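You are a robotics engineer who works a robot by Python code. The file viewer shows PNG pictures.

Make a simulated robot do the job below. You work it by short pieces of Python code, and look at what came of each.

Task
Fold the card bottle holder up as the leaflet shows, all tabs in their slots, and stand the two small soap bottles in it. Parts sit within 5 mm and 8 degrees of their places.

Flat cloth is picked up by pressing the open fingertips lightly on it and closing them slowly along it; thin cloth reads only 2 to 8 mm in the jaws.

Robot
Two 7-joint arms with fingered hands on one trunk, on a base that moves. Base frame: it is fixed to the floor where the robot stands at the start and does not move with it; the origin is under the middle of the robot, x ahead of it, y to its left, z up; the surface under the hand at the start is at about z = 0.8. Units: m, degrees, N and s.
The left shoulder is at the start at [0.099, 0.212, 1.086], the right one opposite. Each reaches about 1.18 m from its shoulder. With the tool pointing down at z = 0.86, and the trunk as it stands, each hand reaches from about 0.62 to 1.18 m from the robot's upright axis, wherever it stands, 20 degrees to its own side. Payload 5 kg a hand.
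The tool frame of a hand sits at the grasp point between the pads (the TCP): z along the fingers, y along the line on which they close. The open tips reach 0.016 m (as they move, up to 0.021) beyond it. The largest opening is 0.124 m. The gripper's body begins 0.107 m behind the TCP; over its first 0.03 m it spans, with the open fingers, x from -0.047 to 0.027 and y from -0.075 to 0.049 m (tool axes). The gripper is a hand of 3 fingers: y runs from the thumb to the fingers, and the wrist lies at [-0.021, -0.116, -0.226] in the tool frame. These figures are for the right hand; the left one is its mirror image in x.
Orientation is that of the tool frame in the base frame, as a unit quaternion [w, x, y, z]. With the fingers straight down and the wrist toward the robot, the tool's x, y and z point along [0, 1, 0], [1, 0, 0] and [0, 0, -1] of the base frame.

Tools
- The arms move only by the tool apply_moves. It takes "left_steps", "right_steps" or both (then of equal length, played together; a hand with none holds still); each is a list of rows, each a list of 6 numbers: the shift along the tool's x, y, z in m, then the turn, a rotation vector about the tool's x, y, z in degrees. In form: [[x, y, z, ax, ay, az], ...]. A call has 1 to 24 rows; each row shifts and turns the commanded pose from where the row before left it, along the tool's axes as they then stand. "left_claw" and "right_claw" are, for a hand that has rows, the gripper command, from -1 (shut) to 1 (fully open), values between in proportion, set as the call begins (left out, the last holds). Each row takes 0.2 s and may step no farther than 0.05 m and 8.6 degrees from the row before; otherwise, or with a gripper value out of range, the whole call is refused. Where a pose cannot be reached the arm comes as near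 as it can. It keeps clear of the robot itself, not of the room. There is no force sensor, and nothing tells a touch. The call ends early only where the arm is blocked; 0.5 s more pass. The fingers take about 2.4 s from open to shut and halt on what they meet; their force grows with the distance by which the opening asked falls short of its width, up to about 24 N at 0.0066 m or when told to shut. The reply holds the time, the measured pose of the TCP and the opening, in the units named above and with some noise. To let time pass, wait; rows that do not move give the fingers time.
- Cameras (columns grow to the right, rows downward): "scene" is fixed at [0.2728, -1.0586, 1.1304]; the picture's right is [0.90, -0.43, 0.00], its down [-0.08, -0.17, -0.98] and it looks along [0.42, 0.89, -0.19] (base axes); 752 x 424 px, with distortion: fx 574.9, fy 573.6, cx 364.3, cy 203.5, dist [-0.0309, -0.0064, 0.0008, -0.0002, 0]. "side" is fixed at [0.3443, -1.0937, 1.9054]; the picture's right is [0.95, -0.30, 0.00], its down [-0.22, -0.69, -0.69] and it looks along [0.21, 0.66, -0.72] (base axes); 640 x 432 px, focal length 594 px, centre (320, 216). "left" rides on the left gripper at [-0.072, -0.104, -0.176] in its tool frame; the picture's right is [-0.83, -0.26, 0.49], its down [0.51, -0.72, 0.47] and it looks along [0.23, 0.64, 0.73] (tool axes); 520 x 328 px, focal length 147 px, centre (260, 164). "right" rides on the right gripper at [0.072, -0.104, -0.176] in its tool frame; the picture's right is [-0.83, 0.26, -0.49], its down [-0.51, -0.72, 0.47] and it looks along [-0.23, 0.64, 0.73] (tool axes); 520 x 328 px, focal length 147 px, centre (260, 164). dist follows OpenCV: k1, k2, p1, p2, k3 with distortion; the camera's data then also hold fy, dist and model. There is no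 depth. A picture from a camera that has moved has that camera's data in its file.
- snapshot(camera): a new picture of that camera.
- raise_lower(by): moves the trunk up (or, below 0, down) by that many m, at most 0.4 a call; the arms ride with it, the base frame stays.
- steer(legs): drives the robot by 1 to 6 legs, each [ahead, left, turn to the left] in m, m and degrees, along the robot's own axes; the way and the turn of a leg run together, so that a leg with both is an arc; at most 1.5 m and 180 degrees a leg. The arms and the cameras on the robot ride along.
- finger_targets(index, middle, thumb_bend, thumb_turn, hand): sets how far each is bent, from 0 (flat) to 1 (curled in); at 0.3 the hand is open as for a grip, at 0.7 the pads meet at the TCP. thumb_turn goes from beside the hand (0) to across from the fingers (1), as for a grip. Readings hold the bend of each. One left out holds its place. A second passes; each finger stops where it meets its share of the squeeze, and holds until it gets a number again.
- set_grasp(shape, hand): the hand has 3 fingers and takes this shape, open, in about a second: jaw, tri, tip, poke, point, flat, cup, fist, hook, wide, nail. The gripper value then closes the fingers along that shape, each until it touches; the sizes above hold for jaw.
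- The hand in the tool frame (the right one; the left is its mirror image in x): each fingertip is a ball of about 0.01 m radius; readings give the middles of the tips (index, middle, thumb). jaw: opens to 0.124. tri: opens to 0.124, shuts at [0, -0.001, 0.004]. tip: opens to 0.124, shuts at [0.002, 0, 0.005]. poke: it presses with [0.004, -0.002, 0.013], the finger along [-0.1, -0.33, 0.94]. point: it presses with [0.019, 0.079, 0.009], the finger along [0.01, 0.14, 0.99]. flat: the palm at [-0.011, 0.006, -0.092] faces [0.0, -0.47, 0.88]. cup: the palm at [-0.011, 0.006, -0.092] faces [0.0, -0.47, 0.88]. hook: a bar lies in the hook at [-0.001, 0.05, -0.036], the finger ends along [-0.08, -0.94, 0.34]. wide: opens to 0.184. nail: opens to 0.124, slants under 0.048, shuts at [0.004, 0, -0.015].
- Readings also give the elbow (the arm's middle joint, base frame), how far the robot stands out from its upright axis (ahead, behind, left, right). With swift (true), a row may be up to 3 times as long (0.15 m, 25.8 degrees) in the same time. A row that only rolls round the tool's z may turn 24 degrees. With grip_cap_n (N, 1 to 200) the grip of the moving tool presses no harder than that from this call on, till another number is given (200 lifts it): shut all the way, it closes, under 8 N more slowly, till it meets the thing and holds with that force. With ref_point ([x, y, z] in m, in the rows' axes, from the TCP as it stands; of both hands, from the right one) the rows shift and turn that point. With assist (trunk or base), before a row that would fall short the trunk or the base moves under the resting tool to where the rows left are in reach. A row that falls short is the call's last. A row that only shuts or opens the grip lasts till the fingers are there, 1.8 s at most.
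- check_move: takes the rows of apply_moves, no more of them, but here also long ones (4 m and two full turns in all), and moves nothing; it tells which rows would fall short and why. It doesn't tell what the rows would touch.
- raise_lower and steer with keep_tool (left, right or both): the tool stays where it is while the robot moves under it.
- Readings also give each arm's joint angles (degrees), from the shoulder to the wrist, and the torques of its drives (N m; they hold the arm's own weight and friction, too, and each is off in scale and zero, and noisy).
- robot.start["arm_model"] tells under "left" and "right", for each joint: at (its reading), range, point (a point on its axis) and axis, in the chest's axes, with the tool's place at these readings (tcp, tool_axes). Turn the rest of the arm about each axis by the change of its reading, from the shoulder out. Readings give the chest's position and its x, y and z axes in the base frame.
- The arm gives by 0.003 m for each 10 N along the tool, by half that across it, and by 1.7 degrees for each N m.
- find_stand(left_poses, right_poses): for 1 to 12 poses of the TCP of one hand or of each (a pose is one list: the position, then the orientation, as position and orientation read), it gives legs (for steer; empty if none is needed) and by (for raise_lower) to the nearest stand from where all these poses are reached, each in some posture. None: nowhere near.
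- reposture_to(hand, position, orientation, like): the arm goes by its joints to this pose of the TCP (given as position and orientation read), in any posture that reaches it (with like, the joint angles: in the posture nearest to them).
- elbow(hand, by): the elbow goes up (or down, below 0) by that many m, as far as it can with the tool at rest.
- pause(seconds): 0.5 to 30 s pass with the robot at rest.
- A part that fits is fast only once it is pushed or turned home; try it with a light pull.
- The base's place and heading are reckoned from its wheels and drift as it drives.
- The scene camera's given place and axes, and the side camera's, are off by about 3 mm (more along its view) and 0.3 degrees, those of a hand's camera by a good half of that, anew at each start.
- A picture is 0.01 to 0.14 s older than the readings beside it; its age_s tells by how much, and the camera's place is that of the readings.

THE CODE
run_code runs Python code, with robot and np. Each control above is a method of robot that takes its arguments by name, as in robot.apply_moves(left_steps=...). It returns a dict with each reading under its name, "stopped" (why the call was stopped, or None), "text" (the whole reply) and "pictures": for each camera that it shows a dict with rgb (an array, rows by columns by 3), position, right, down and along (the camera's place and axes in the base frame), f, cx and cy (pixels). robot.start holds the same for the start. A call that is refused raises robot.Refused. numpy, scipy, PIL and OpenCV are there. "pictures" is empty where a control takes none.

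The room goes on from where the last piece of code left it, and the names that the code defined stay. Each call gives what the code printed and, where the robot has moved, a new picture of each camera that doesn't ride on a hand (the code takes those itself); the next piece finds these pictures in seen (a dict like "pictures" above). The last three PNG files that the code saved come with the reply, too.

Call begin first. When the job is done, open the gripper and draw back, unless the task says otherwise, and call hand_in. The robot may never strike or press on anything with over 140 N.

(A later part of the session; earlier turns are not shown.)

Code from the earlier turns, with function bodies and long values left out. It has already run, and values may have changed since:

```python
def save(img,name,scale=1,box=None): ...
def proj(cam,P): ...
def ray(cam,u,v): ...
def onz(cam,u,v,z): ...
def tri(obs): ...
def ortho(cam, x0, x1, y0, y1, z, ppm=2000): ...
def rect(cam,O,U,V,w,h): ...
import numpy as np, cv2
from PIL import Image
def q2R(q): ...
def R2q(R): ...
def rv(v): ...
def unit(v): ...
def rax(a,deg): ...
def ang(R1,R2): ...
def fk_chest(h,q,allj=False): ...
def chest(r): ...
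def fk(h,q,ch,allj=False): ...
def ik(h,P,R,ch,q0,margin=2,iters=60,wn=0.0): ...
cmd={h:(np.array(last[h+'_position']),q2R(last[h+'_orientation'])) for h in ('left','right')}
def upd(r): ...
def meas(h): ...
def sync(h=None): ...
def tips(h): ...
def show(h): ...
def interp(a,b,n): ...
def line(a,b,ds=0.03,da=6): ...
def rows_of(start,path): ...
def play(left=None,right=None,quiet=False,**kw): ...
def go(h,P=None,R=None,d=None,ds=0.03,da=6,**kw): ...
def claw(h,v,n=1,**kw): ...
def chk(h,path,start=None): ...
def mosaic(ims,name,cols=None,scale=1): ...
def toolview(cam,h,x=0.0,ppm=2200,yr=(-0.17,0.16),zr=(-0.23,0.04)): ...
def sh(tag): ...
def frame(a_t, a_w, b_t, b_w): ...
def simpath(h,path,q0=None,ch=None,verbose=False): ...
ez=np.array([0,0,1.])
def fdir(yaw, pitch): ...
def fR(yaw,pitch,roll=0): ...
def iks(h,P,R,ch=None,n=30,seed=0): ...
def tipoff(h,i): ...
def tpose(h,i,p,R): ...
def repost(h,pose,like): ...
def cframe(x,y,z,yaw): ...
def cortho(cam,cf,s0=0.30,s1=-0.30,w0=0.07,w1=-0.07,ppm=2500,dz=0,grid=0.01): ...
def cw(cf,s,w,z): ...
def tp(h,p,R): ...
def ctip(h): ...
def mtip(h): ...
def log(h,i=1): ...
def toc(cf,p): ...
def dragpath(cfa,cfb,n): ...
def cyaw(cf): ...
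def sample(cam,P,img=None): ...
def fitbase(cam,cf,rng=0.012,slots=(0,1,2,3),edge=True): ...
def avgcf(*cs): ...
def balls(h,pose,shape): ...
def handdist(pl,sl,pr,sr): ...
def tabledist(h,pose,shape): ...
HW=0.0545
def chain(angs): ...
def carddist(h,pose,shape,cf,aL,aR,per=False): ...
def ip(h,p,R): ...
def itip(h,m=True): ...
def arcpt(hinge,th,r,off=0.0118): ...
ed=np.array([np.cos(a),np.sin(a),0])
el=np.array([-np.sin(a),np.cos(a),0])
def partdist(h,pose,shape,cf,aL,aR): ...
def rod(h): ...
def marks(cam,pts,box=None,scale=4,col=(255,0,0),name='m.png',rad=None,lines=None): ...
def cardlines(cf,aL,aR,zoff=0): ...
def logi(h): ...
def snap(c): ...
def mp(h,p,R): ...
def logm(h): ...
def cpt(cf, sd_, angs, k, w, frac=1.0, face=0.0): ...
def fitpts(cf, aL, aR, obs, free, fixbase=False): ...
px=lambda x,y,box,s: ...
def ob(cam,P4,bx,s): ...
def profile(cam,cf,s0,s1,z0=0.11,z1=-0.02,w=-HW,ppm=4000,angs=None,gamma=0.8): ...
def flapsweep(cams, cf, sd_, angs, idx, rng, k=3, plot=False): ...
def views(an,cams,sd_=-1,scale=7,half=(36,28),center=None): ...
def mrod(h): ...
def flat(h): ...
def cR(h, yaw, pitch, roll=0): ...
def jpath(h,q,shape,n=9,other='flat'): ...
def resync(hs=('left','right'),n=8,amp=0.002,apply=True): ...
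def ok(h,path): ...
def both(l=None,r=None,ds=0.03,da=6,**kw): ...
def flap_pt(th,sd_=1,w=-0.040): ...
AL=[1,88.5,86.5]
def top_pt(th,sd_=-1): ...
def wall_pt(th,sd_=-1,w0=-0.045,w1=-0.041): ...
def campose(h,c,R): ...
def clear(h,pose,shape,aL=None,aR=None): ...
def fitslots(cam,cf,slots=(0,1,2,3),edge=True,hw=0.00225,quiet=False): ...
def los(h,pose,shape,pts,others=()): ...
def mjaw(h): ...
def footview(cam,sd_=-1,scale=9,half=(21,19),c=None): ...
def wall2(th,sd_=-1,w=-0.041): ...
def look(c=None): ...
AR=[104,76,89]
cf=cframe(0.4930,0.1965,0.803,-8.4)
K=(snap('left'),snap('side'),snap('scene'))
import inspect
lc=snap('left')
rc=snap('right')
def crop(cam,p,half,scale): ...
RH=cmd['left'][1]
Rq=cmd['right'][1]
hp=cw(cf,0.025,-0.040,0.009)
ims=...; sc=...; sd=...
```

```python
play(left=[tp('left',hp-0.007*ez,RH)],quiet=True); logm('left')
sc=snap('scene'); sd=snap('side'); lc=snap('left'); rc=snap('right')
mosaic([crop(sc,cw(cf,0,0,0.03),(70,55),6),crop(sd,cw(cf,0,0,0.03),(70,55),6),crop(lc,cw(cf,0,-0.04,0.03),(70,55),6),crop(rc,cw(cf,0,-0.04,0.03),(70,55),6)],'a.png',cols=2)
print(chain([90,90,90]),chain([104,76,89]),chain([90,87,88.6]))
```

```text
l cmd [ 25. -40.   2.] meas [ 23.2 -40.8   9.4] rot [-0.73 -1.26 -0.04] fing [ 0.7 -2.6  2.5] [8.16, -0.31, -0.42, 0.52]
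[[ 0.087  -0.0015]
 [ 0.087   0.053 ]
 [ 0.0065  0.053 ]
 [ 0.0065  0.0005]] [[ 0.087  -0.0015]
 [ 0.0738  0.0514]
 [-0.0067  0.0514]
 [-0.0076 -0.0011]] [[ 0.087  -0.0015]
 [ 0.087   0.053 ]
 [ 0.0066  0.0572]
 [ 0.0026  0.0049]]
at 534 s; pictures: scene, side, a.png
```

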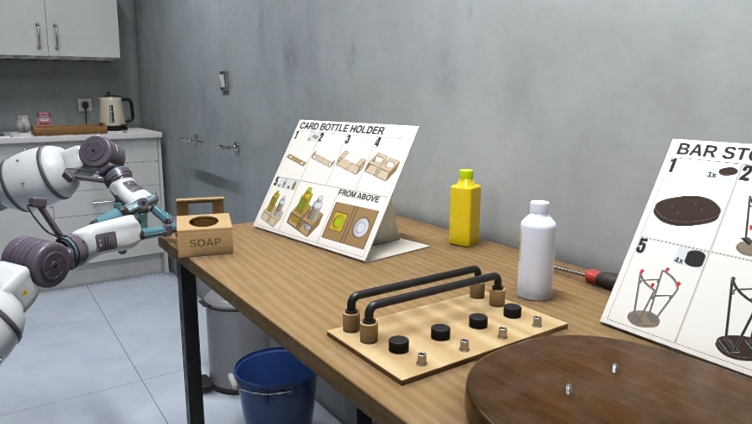

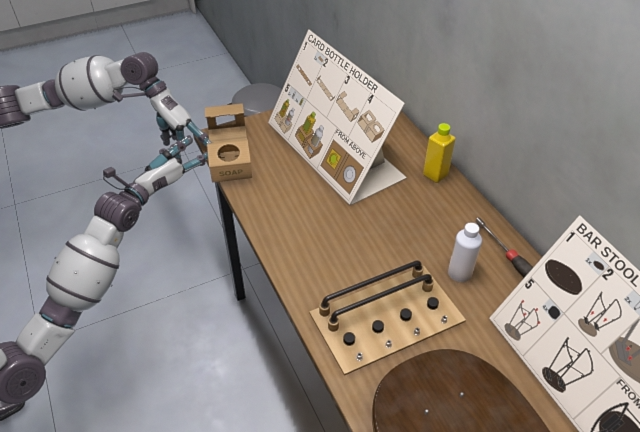

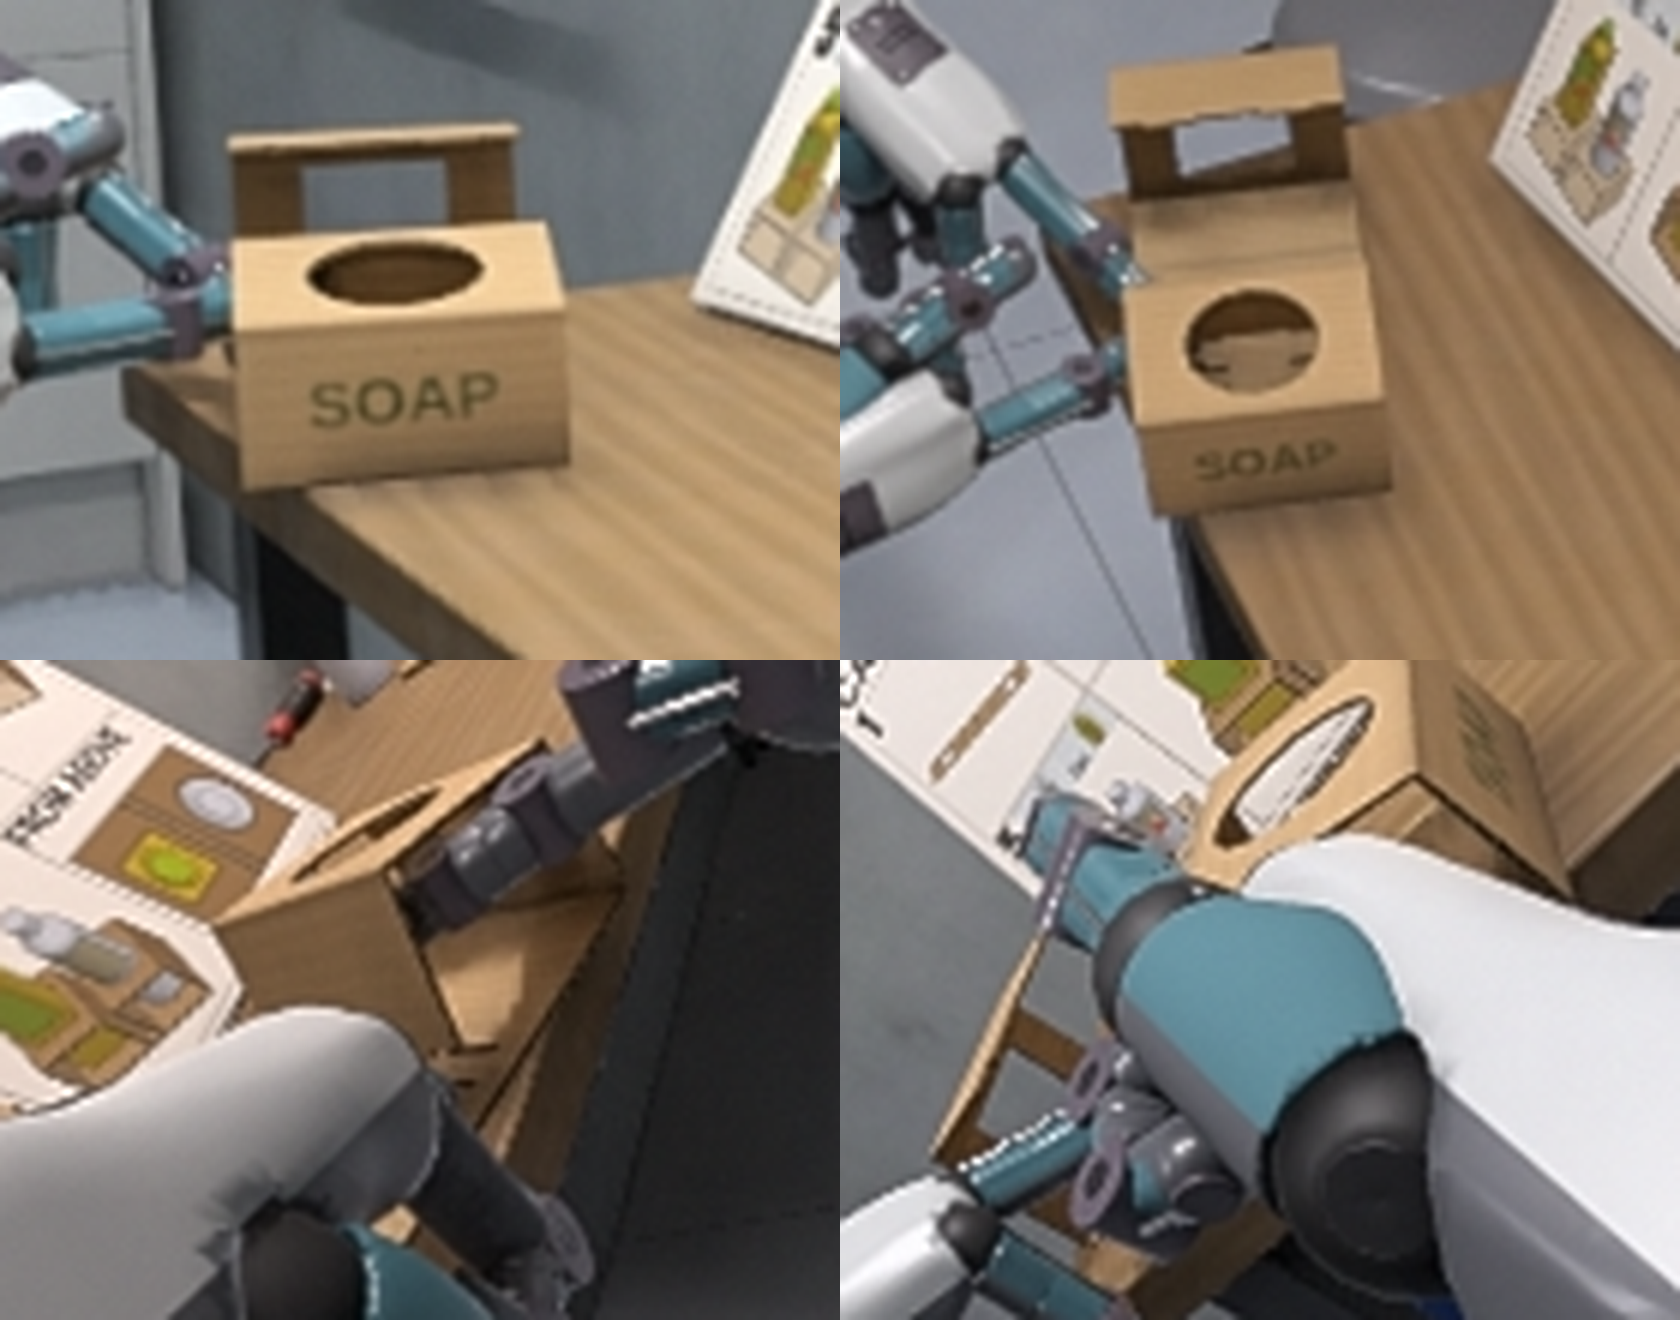

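```python
path=[(-0.014,0.052),(-0.020,0.056),(-0.027,0.059),(-0.035,0.061),(-0.043,0.061),(-0.050,0.058),(-0.057,0.054)]
play(right=[tp('right',cw(cf,s,-0.040,z),Rq) for s,z in path],quiet=True); logm('right'); logm('left')
sc=snap('scene'); sd=snap('side'); lc=snap('left')
mosaic([crop(sc,cw(cf,0,0,0.03),(70,55),4),crop(sd,cw(cf,0,0,0.03),(70,55),4),crop(lc,cw(cf,-0.02,-0.04,0.04),(70,55),4)],'a.png',cols=3)
```

```text
r cmd [-57. -40.  54.] meas [-56.7 -39.3  52. ] rot [0.08 0.05 0.18] fing [ 0.8 -0.6  0. ] [12.21, 0.0, 2.07, -0.25]
l cmd [ 25. -40.   2.] meas [ 24.8 -40.    8.3] rot [-0.58 -0.79  0.16] fing [-0.4 -0.7 -1.2] [9.33, 0.23, 0.13, 0.41]
at 536 s; pictures: scene, side, a.png
```

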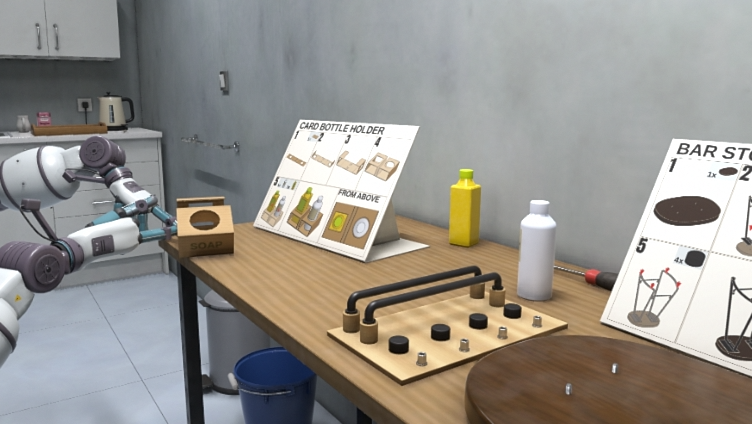

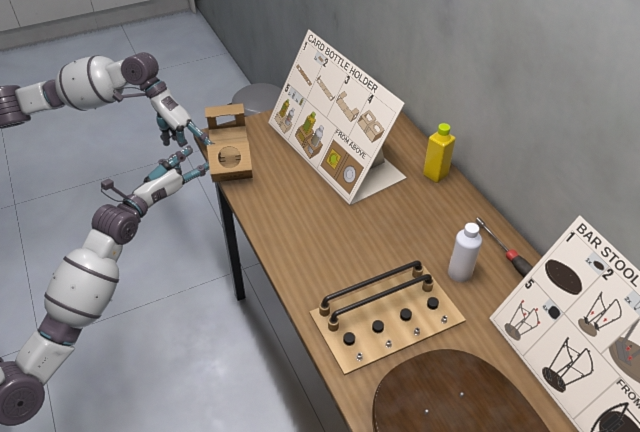

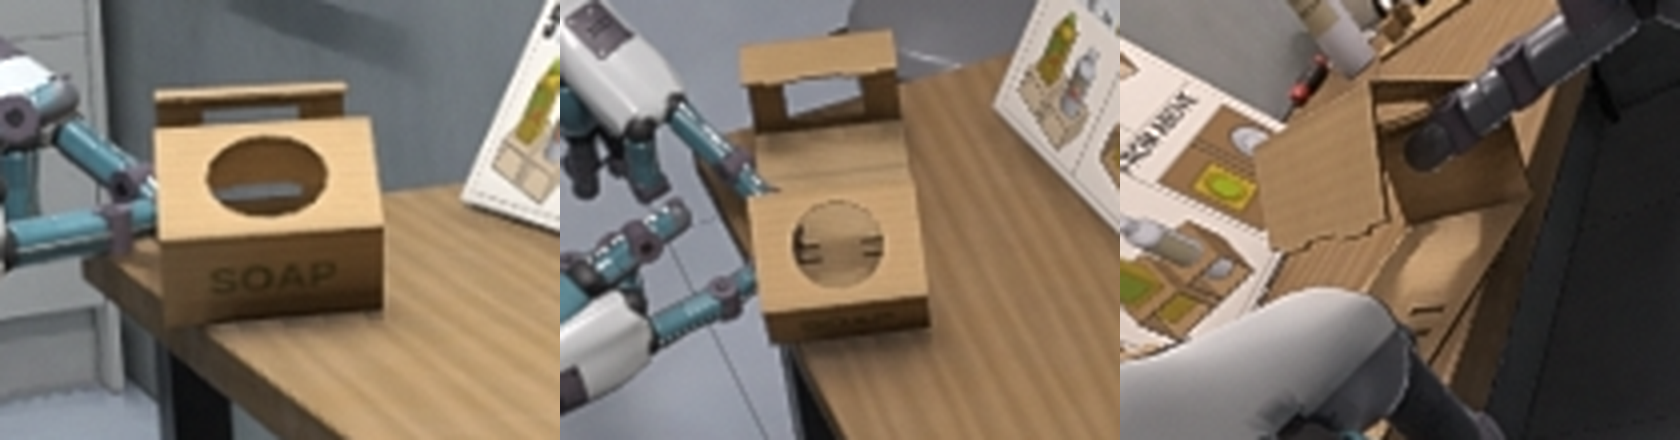

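```python
go('right',P=cmd['right'][0]+cf[1]@np.array([-0.035,-0.012,0]),quiet=True)
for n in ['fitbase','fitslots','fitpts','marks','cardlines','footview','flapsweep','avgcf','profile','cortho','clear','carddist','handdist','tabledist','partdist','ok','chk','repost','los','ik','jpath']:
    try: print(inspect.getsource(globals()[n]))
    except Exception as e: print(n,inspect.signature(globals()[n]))
```

```text
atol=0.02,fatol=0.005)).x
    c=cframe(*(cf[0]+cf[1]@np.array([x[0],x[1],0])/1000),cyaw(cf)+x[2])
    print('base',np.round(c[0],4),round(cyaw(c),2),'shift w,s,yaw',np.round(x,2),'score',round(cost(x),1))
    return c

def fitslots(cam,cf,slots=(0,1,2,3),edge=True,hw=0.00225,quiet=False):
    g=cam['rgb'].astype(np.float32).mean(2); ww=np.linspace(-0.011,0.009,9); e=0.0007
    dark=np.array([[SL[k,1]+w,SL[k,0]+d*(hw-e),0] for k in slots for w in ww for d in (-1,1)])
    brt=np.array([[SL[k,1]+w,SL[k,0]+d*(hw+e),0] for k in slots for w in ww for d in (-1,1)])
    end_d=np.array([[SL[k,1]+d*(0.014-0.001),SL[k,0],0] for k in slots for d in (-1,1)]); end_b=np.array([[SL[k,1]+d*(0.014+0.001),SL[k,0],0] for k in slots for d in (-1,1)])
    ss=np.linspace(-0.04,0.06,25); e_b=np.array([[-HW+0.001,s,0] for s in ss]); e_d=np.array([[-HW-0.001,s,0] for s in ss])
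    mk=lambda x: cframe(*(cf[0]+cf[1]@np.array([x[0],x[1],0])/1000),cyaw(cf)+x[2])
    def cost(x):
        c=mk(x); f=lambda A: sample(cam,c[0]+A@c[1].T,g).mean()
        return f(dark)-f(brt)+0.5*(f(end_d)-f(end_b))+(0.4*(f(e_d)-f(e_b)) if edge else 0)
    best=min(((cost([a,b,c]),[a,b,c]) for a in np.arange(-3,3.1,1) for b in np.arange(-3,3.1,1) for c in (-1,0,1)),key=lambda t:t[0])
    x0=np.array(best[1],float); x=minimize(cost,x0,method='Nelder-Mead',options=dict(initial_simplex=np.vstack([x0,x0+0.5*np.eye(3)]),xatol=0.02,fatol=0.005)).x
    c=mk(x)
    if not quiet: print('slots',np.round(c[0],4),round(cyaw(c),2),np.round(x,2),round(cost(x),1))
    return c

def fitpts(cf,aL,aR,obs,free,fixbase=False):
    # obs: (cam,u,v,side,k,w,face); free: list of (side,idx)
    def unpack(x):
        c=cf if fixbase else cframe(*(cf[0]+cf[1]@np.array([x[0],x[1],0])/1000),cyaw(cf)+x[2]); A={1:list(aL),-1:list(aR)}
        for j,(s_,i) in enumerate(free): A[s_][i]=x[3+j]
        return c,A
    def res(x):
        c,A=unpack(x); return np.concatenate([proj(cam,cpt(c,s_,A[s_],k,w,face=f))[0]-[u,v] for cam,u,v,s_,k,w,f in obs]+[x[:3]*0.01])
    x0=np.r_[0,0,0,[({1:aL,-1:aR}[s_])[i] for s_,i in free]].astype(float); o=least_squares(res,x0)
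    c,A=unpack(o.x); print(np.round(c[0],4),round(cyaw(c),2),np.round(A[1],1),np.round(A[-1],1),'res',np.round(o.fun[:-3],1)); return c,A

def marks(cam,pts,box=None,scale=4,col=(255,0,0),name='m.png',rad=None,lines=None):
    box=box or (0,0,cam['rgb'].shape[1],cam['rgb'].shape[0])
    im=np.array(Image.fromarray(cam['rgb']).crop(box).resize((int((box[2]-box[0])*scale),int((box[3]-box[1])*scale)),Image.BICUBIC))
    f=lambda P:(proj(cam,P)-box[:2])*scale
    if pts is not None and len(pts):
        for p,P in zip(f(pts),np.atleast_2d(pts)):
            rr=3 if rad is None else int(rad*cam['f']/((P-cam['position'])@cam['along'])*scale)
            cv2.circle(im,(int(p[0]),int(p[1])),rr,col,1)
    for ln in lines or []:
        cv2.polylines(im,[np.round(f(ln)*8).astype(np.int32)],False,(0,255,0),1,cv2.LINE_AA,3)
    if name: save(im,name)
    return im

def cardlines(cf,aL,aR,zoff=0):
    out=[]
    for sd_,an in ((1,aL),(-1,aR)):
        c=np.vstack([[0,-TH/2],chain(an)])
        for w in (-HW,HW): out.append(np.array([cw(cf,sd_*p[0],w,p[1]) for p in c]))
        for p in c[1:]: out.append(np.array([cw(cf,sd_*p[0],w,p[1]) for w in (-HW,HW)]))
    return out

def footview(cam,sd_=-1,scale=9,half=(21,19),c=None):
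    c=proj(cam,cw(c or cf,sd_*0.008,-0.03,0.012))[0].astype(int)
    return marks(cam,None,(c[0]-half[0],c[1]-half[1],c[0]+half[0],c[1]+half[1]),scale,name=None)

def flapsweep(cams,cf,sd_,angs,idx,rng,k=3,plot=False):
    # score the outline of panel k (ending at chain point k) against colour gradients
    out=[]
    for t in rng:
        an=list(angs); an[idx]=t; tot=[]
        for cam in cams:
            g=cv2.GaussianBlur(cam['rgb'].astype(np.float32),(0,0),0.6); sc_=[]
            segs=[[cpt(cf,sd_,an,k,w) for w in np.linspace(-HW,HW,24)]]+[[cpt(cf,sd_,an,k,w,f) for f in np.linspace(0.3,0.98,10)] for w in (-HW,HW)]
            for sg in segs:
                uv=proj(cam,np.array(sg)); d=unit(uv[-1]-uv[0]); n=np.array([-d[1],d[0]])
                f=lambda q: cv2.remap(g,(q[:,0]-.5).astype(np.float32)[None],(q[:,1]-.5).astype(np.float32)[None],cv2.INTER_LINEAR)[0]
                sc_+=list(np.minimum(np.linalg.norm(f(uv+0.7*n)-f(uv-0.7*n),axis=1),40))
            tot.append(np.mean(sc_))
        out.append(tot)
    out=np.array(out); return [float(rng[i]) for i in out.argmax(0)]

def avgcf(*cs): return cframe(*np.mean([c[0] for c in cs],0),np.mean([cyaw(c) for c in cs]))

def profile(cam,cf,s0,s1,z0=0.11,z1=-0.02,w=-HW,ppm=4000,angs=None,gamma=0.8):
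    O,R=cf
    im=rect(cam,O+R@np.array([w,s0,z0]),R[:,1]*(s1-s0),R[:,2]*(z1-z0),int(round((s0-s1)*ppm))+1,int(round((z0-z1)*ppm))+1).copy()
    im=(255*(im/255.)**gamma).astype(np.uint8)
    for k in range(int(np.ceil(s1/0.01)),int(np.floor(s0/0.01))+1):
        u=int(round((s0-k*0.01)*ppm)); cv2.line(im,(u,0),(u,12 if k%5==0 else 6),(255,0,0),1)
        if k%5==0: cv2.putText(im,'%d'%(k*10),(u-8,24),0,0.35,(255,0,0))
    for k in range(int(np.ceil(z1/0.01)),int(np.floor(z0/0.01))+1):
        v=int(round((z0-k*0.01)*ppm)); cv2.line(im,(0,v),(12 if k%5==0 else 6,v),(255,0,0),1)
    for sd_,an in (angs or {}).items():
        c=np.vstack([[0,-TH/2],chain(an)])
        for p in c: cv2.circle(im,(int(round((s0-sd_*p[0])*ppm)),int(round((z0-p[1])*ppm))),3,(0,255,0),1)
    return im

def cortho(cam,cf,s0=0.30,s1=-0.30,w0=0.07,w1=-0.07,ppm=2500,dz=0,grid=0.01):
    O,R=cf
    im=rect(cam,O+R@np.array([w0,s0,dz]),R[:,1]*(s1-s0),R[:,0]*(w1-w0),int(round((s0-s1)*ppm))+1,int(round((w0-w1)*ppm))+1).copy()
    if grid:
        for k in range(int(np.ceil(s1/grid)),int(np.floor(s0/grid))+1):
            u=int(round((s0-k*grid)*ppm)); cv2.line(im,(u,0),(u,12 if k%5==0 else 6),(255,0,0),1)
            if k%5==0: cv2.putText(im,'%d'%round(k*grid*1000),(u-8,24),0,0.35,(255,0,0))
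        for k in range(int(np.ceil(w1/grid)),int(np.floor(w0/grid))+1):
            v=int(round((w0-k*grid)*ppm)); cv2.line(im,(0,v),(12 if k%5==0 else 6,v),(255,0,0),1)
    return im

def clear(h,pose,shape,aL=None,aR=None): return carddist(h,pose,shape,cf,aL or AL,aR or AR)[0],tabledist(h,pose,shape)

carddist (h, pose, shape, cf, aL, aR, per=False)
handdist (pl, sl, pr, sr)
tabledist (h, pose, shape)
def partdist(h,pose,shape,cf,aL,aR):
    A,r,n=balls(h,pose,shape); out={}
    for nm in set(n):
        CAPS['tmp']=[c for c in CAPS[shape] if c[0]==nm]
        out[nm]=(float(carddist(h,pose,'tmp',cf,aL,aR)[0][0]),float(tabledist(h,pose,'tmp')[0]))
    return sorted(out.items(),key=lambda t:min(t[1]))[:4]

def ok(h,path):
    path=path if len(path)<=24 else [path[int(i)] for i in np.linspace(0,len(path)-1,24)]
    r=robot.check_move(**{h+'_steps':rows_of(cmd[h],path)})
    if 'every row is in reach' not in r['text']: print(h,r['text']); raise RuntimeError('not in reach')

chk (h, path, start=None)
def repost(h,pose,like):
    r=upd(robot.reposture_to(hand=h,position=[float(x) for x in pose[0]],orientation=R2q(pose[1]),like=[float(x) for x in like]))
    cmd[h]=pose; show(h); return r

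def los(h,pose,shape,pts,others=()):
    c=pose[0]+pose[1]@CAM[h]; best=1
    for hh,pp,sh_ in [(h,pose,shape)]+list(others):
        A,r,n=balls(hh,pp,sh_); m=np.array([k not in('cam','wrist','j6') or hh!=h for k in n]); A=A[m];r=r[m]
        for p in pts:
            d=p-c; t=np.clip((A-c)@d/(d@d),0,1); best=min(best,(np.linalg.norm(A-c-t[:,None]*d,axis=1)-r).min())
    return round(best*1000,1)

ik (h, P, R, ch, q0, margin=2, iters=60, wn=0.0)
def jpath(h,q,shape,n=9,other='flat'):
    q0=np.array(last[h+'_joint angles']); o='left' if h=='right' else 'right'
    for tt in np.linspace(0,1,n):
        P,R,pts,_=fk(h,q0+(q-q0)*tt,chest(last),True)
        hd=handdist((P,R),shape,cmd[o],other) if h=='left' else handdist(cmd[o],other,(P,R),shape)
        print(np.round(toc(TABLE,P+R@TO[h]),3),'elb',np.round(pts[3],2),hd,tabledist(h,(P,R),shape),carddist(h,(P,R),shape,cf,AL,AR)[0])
at 537 s; pictures: scene, side
```

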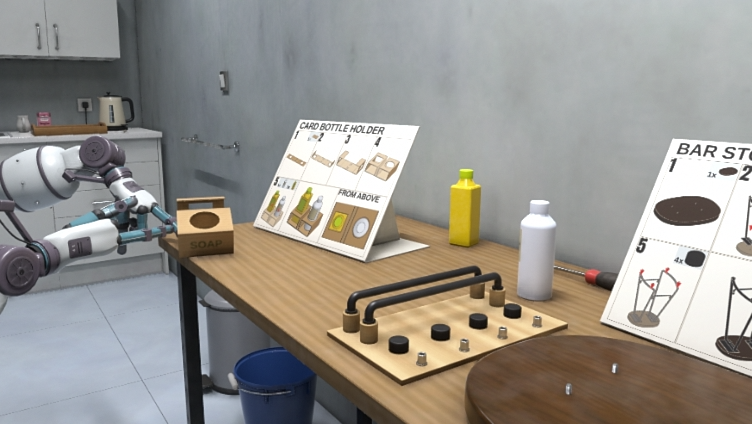

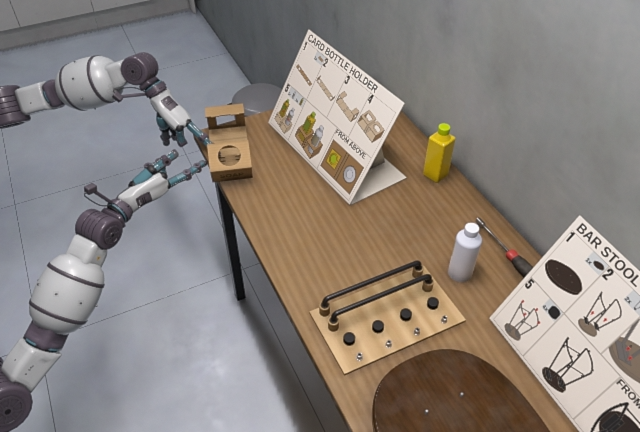

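```python
AR=[60,87,88.6]
play(left=[tp('left',hp+0.003*ez,RH),tp('left',hp+0.012*ez,RH)],quiet=True)
RH2=cR('left',15,38,0); hp2=cw(cf,0.050,-0.040,0.009)
pl=tp('left',hp2+0.010*ez,RH2)
print([clear('left',p,'mjaw') for p in interp(cmd['left'],pl,4)],[handdist(p,'mjaw',cmd['right'],'mrod') for p in interp(cmd['left'],pl,4)])
both(l=pl,quiet=True); logm('left')
sc=snap('scene'); sd=snap('side'); lc=snap('left'); rc=snap('right')
def ov(cam,p,half,scale,aL=None,aR=None,c_=None):
    c=proj(cam,p)[0].astype(int)
    return marks(cam,None,(c[0]-half[0],c[1]-half[1],c[0]+half[0],c[1]+half[1]),scale,name=None,lines=cardlines(c_ or cf,aL or AL,aR or AR))
mosaic([ov(c,cw(cf,-0.02,-0.02,0.035),(70,55),6) for c in (sc,sd,lc,rc)],'a.png',cols=2)
```

```text
[((10.0, 'L0', 'middle'), (13.0, 'middle')), ((9.5, 'L0', 'middle'), (12.5, 'middle')), ((8.9, 'L0', 'middle'), (11.9, 'middle')), ((8.5, 'L0', 'middle'), (11.5, 'middle'))] [(90.0, 'middle', 'middle'), (95.7, 'middle', 'middle'), (100.9, 'middle', 'middle'), (105.8, 'middle', 'middle')]
l cmd [ 50. -40.  19.] meas [ 50.7 -39.   18.3] rot [-0.05 -0.   -0.02] fing [-0.4  0.   0. ] [8.74, 0.09, 1.6, 0.35]
at 540 s; pictures: scene, side, a.png
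```

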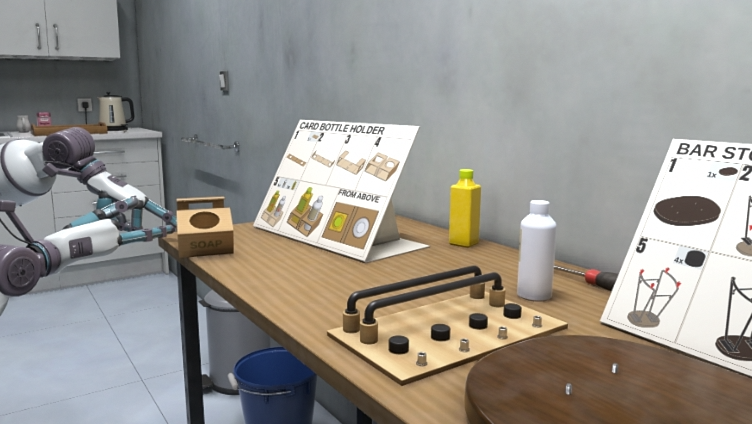

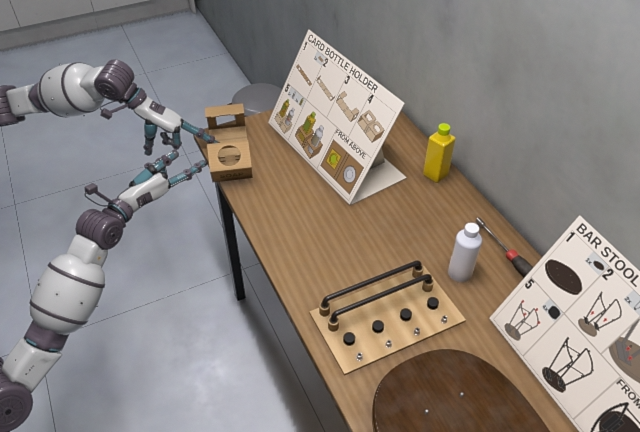

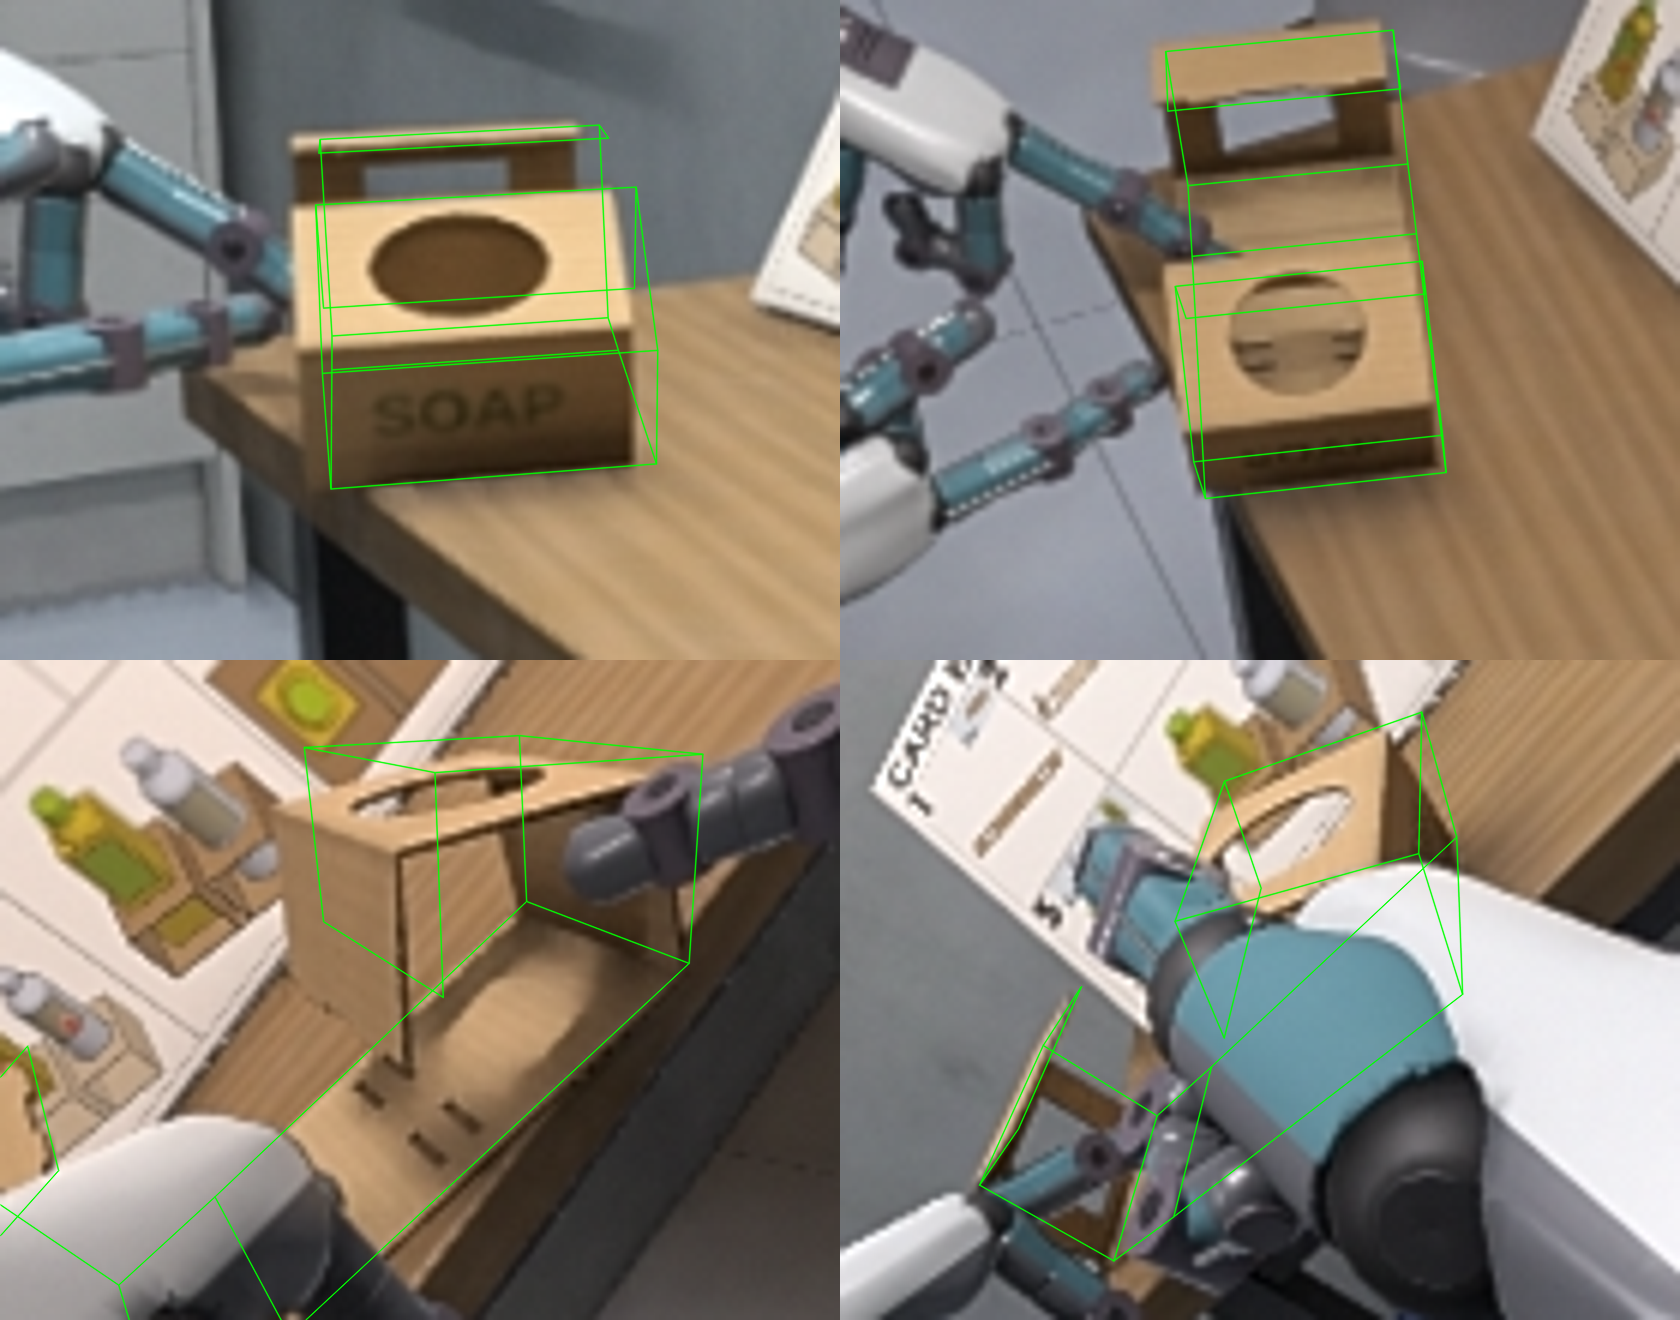

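```python
def org(cam,p,half):
    c=proj(cam,p)[0].astype(int); return np.array([c[0]-half[0],c[1]-half[1]])
P0=cw(cf,-0.02,-0.02,0.035)
def O(cam,x,y,ox=0,oy=0,half=(70,55),scale=6): return tuple(org(cam,P0,half)+np.array([x-ox,y-oy])/scale)
obsL=[(lc,*O(lc,398,855,0,660),-1,2,-HW,0),(lc,*O(lc,275,805,0,660),-1,2,HW,-1),(lc,*O(lc,410,1075,0,660),-1,3,-HW,0),(lc,*O(lc,292,975,0,660),-1,3,HW,-1),(lc,*O(lc,683,960,0,660),-1,0,-HW,0),(lc,*O(lc,528,905,0,660),-1,0,HW,1)]
obsF=[(sc,*O(sc,298,350),-1,1,-HW,0),(sc,*O(sc,632,327),-1,1,HW,0),(sc,*O(sc,293,207),-1,2,-HW,-1),(sc,*O(sc,610,190),-1,2,HW,-1),(sc,*O(sc,305,490),-1,0,-HW,0),(sc,*O(sc,632,464),-1,0,HW,0),
 (sd,*O(sd,1182,433,840),-1,1,-HW,0),(sd,*O(sd,1437,405,840),-1,1,HW,0),(sd,*O(sd,1165,266,840),-1,2,-HW,-1),(sd,*O(sd,1416,240,840),-1,2,HW,-1),(sd,*O(sd,1197,495,840),-1,0,-HW,0),(sd,*O(sd,1437,468,840),-1,0,HW,0)]
cS=fitslots(lc,cf); cS=fitslots(lc,cS)
c1,A1=fitpts(cS,AL,[70,87,88.6],obsL,[(-1,0),(-1,1),(-1,2)],fixbase=True)
c2,A2=fitpts(cS,AL,[70,87,88.6],obsL,[(-1,0),(-1,1),(-1,2)])
c3,A3=fitpts(cS,AL,[70,87,88.6],obsF,[(-1,0),(-1,1)])
print(np.round(toc(cf,cS[0])*1000,1),np.round(toc(cf,c2[0])*1000,1),np.round(toc(cf,c3[0])*1000,1))
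```

```text
slots [0.4892 0.2021 0.803 ] -7.51 [-4.63  4.97  0.89] -41.0
slots [0.4892 0.2021 0.803 ] -7.51 [0. 0. 0.] -41.0
[0.4892 0.2021 0.803 ] -7.51 [ 1.  88.5 86.5] [70.7 85.3 78.6] res [ 0.2  0.1 -0.2  0.4 -0.1 -1.2 -0.1  0.8  0.3  2.4 -1.8  0.7]
[0.4918 0.1977 0.803 ] -8.12 [ 1.  88.5 86.5] [73.5 84.  77.3] res [-0.1  0.5  0.2  0.3 -0.4 -1.3  0.2  0.5  0.9  0.9 -0.8 -0.8]
[0.4872 0.2002 0.803 ] -8.18 [ 1.  88.5 86.5] [73.3 82.4 88.6] res [ 0.8 -0.1  0.6  0.   0.9  0.   0.7 -0.1  1.2 -0.3  1.  -0.3 -0.8 -0.1 -2.   0.1 -0.7  0.2 -1.8  0.3 -0.9  0.1 -0.8  0.2]
[ 5.  -4.6  0. ] [ 1.  -1.3  0. ] [ 2.8 -6.2  0. ]
at 540 s; pictures: none, as the robot has not moved
```

```python
cf=cS
lc=snap('left')
cS=fitslots(lc,cf)
im=profile(lc,cS,0.04,-0.13,z0=0.10,z1=-0.02,ppm=6000,angs={-1:[71,85,79]})
im2=ov(lc,cw(cS,-0.03,-0.02,0.035),(50,45),8,aR=[71,85,79],c_=cS)
mosaic([im,im2],'a.png',cols=2)
```

```text
slots [0.4892 0.2021 0.803 ] -7.51 [0. 0. 0.] -40.7
at 540 s; pictures: none, as the robot has not moved
```

```python
import os
print(os.getcwd(),im.shape,im2.shape)
save(im,'p1.png'); save(im2,'p2.png')
```

```text
/workdir/runs/start0 (721, 1021, 3) (720, 800, 3)
at 540 s; pictures: p1.png, p2.png
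```

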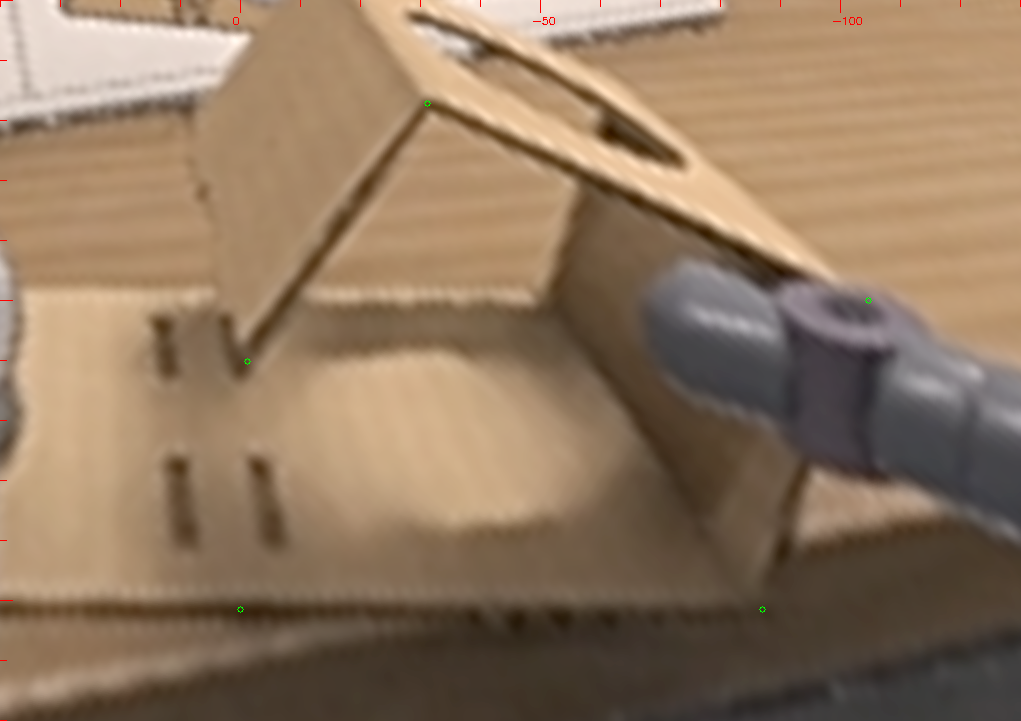

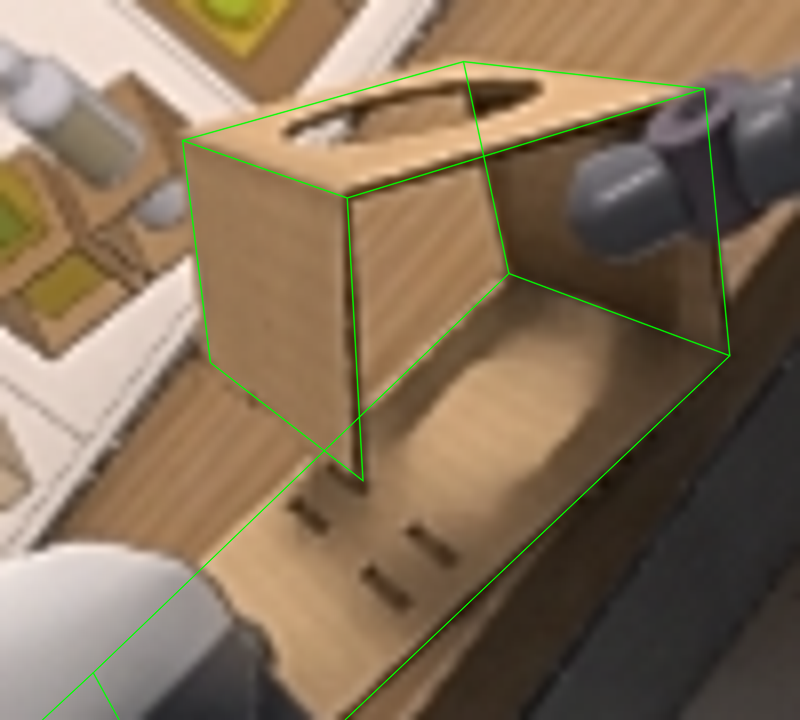

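```python
AR=[71,85,79]
cf=avgcf(cS,c2,c3); print(np.round(cf[0],4),cyaw(cf))
def topball(an,d,sd_=-1,w=-0.038,off=0.01125):
    c=chain(an); a=np.radians(an[0]+an[1]); p=c[1]+d*np.array([np.cos(a),np.sin(a)])-off*np.array([-np.sin(a),np.cos(a)])
    return cw(cf,sd_*p[0],w,p[1])
print(toc(cf,topball(AR,0.023))*1000,toc(cf,topball([69,110,79],0.019))*1000,toc(cf,topball([90,90,90],0.019))*1000)
Rp=cR('right',35,18,90)
p0=topball(AR,0.023)+0.008*ez
pre=tp('right',p0+cf[1]@np.array([-0.04,-0.01,0.006]),Rp)
pa=interp(cmd['right'],pre,5)+interp(pre,tp('right',p0,Rp),4)
print([clear('right',p,'mrod') for p in pa]); print([handdist(cmd['left'],'mjaw',p,'mrod') for p in pa])
print(partdist('right',tp('right',topball([69,110,79],0.019),Rp),'mrod',cf,AL,[69,110,79]))
print(partdist('right',tp('right',topball([90,90,90],0.019),Rp),'mrod',cf,AL,[90,90,90]),handdist(cmd['left'],'mjaw',tp('right',topball([90,90,90],0.019),Rp),'mrod'))
ok('right',pa+[tp('right',topball([69,110,79],0.019),Rp),tp('right',topball([95,85,90],0.019),Rp)])
```

```text
[0.4894 0.2    0.803 ] -7.937290534875178
[-88.3077 -38.      69.6631] [-87.7303 -38.      60.96  ] [-68.   -38.    64.25]
[((7.3, 'R2', 'middle'), (59.5, 'middle')), ((8.5, 'R2', 'middle'), (65.8, 'middle')), ((12.3, 'R2', 'middle'), (72.3, 'middle')), ((18.0, 'R2', 'middle'), (79.1, 'middle')), ((25.0, 'R2', 'middle'), (86.2, 'middle')), ((17.2, 'R2', 'middle'), (80.7, 'middle')), ((11.6, 'R2', 'middle'), (76.1, 'middle')), ((8.9, 'R2', 'middle'), (72.5, 'middle')), ((6.6, 'R2', 'middle'), (70.2, 'middle'))]
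[(110.9, 'palmB', 'i1'), (113.9, 'palmB', 'i1'), (117.7, 'palmB', 'i1'), (122.4, 'palmB', 'i1'), (127.7, 'palmB', 'i1'), (123.7, 'palmB', 'i1'), (120.3, 'palmB', 'i1'), (117.6, 'palmB', 'i1'), (115.2, 'palmB', 'i2')]
[('middle', (-0.7, 53.5)), ('i1', (80.5, 130.4)), ('i2', (80.5, 130.4)), ('palmA', (86.2, 132.1))]
[('middle', (-0.7, 56.8)), ('i1', (80.5, 129.9)), ('i2', (80.5, 129.9)), ('palmA', (86.0, 130.3))] (92.7, 'palmB', 'i2')
at 540 s; pictures: scene, side
```

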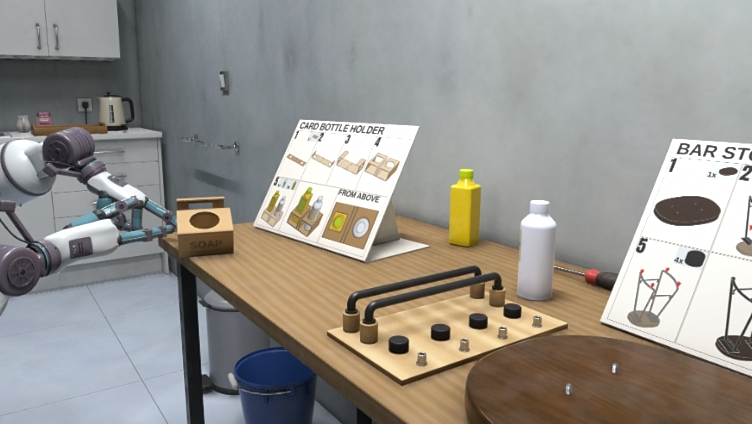

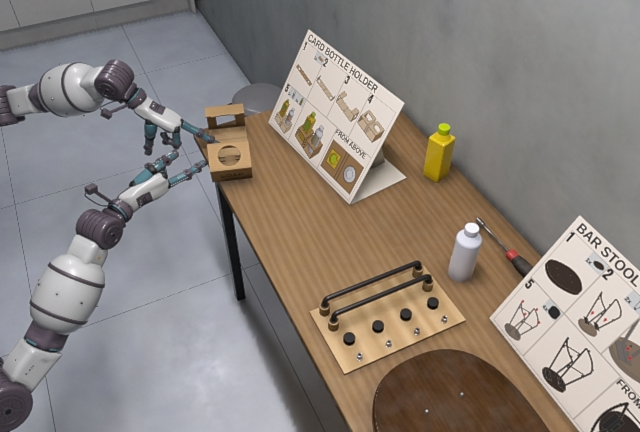

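```python
hp2=cw(cf,0.050,-0.038,0.009)
both(l=tp('left',hp2+0.008*ez,RH2),quiet=True)
play(right=pa,quiet=True)
resync(n=6)
both(l=tp('left',hp2+0.005*ez,RH2),r=tp('right',p0,Rp),quiet=True)
for dz in (0.001,-0.003,-0.006): play(left=[tp('left',hp2+dz*ez,RH2)],quiet=True)
logm('left'); logm('right')
def look3(name='a.png',an=None,anL=None,prof=(0.04,-0.13),h='left',pts=None):
    global sc,sd,lc,rc
    sc=snap('scene'); sd=snap('side'); lc=snap('left'); rc=snap('right')
    cam=lc if h=='left' else rc
    cS=fitslots(cam,cf)
    A={}
    if an: A[-1]=an
    if anL: A[1]=anL
    im=profile(cam,cS,prof[0],prof[1],z0=0.10,z1=-0.02,ppm=5000,angs=A)
    a=crop(sc,cw(cf,0,0,0.035),(60,50),3); b=crop(sd,cw(cf,0,0,0.035),(60,50),3)
    right=np.vstack([a,b]); H=min(im.shape[0],right.shape[0])
    out=np.hstack([im[:H],right[:H]])
    if name: save(out,name)
    return out
_=look3(an=AR)
```

```text
left mean [ 0.26 -0.39 -0.95 -0.06 -0.06  0.  ] sd [0.79 0.64 0.66 0.05 0.09 0.18]
right mean [-0.61  0.09 -1.69 -0.02  0.08  0.07] sd [0.59 0.84 0.54 0.04 0.07 0.2 ]
l cmd [ 50. -38.   3.] meas [ 50.7 -39.1   8.1] rot [-0.21 -1.05  0.15] fing [-0.1 -0.8  1.2] [6.68, 0.21, 0.52, 0.39]
r cmd [-88.3 -38.   77.7] meas [-88.1 -38.7  77.8] rot [-0.07  0.17  0.23] fing [ 0.8 -0.6  0. ] [10.74, -0.3, 1.78, -0.11]
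slots [0.4914 0.2019 0.803 ] -7.71 [1.75 2.13 0.22] -42.7
at 549 s; pictures: scene, side, a.png
```

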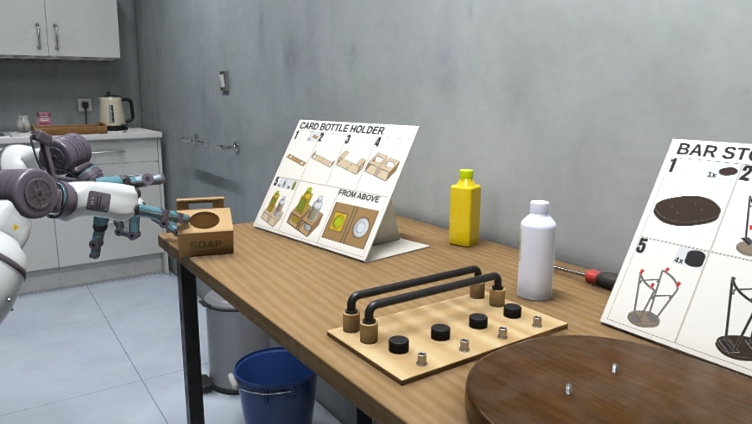

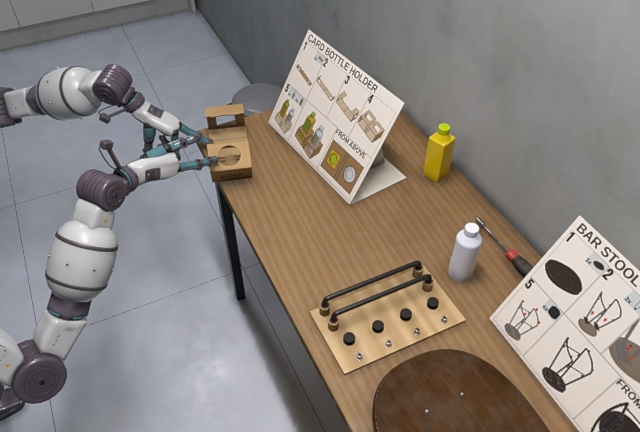

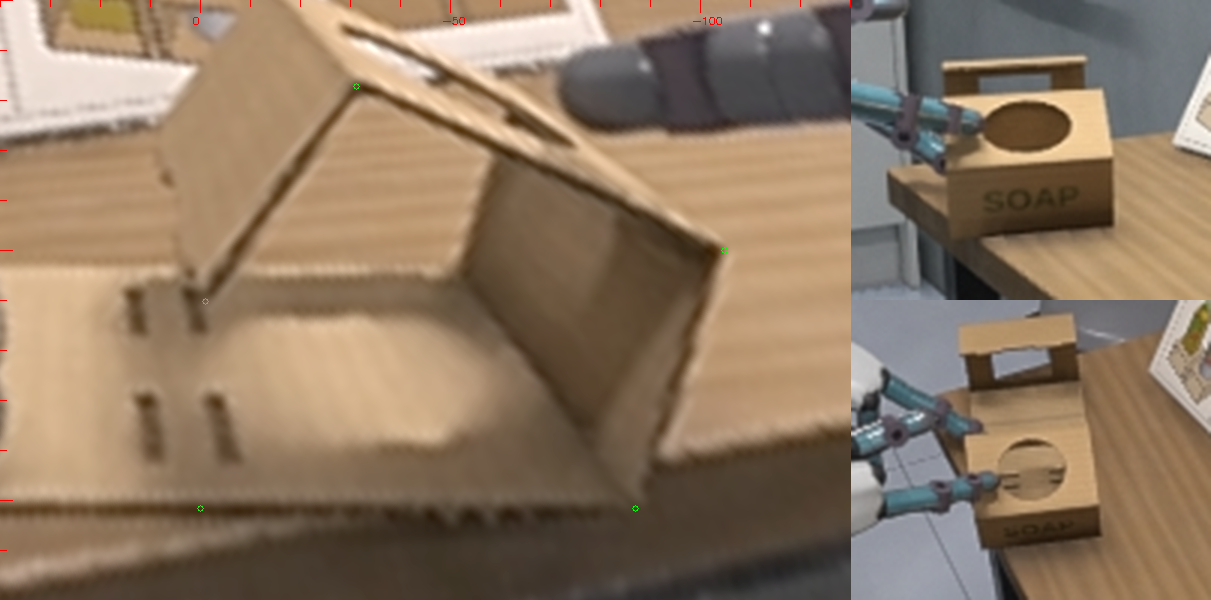

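```python
def ballov(cam,h,scale=10,half=(20,16)):
    p=ctip(h); c=proj(cam,p)[0].astype(int)
    return marks(cam,np.array([p]),(c[0]-half[0],c[1]-half[1],c[0]+half[0],c[1]+half[1]),scale,name=None,rad=0.01)
mosaic([ballov(c,'right') for c in (lc,sc,sd)],'b.png',cols=3)
outs=[]
for z in (0.070,0.066,0.063,0.060):
    play(right=[tp('right',cw(cf,-0.088,-0.038,z),Rp)],quiet=True); logm('right')
    if z<0.07: outs.append(look3(None))
save(np.vstack(outs),'a.png',0.9)
```

```text
r cmd [-88. -38.  70.] meas [-88.  -37.9  68.6] rot [0.08 0.12 0.15] fing [ 0.8 -0.6  0. ] [9.43, -0.04, 1.77, -0.13]
r cmd [-88. -38.  66.] meas [-87.9 -38.3  67. ] rot [-0.07 -0.05  0.25] fing [ 0.8 -0.6  0. ] [10.14, -0.21, 1.67, -0.16]
slots [0.4884 0.2024 0.803 ] -7.51 [-1.29  2.25  0.43] -41.8
r cmd [-88. -38.  63.] meas [-88.2 -38.3  64.4] rot [-0.18 -0.17  0.27] fing [ 0.8 -0.6  0. ] [9.48, -0.25, 1.56, -0.11]
slots [0.4878 0.2025 0.803 ] -7.23 [-1.89  2.27  0.7 ] -42.4
r cmd [-88. -38.  60.] meas [-88.  -36.4  60.4] rot [-0.16 -0.27  0.39] fing [ 1.4 -0.9  0.4] [10.03, -0.21, 1.37, -0.21]
slots [0.4855 0.2033 0.803 ] -7.56 [-4.28  2.72  0.38] -45.8
at 552 s; pictures: scene, side, b.png, a.png
```

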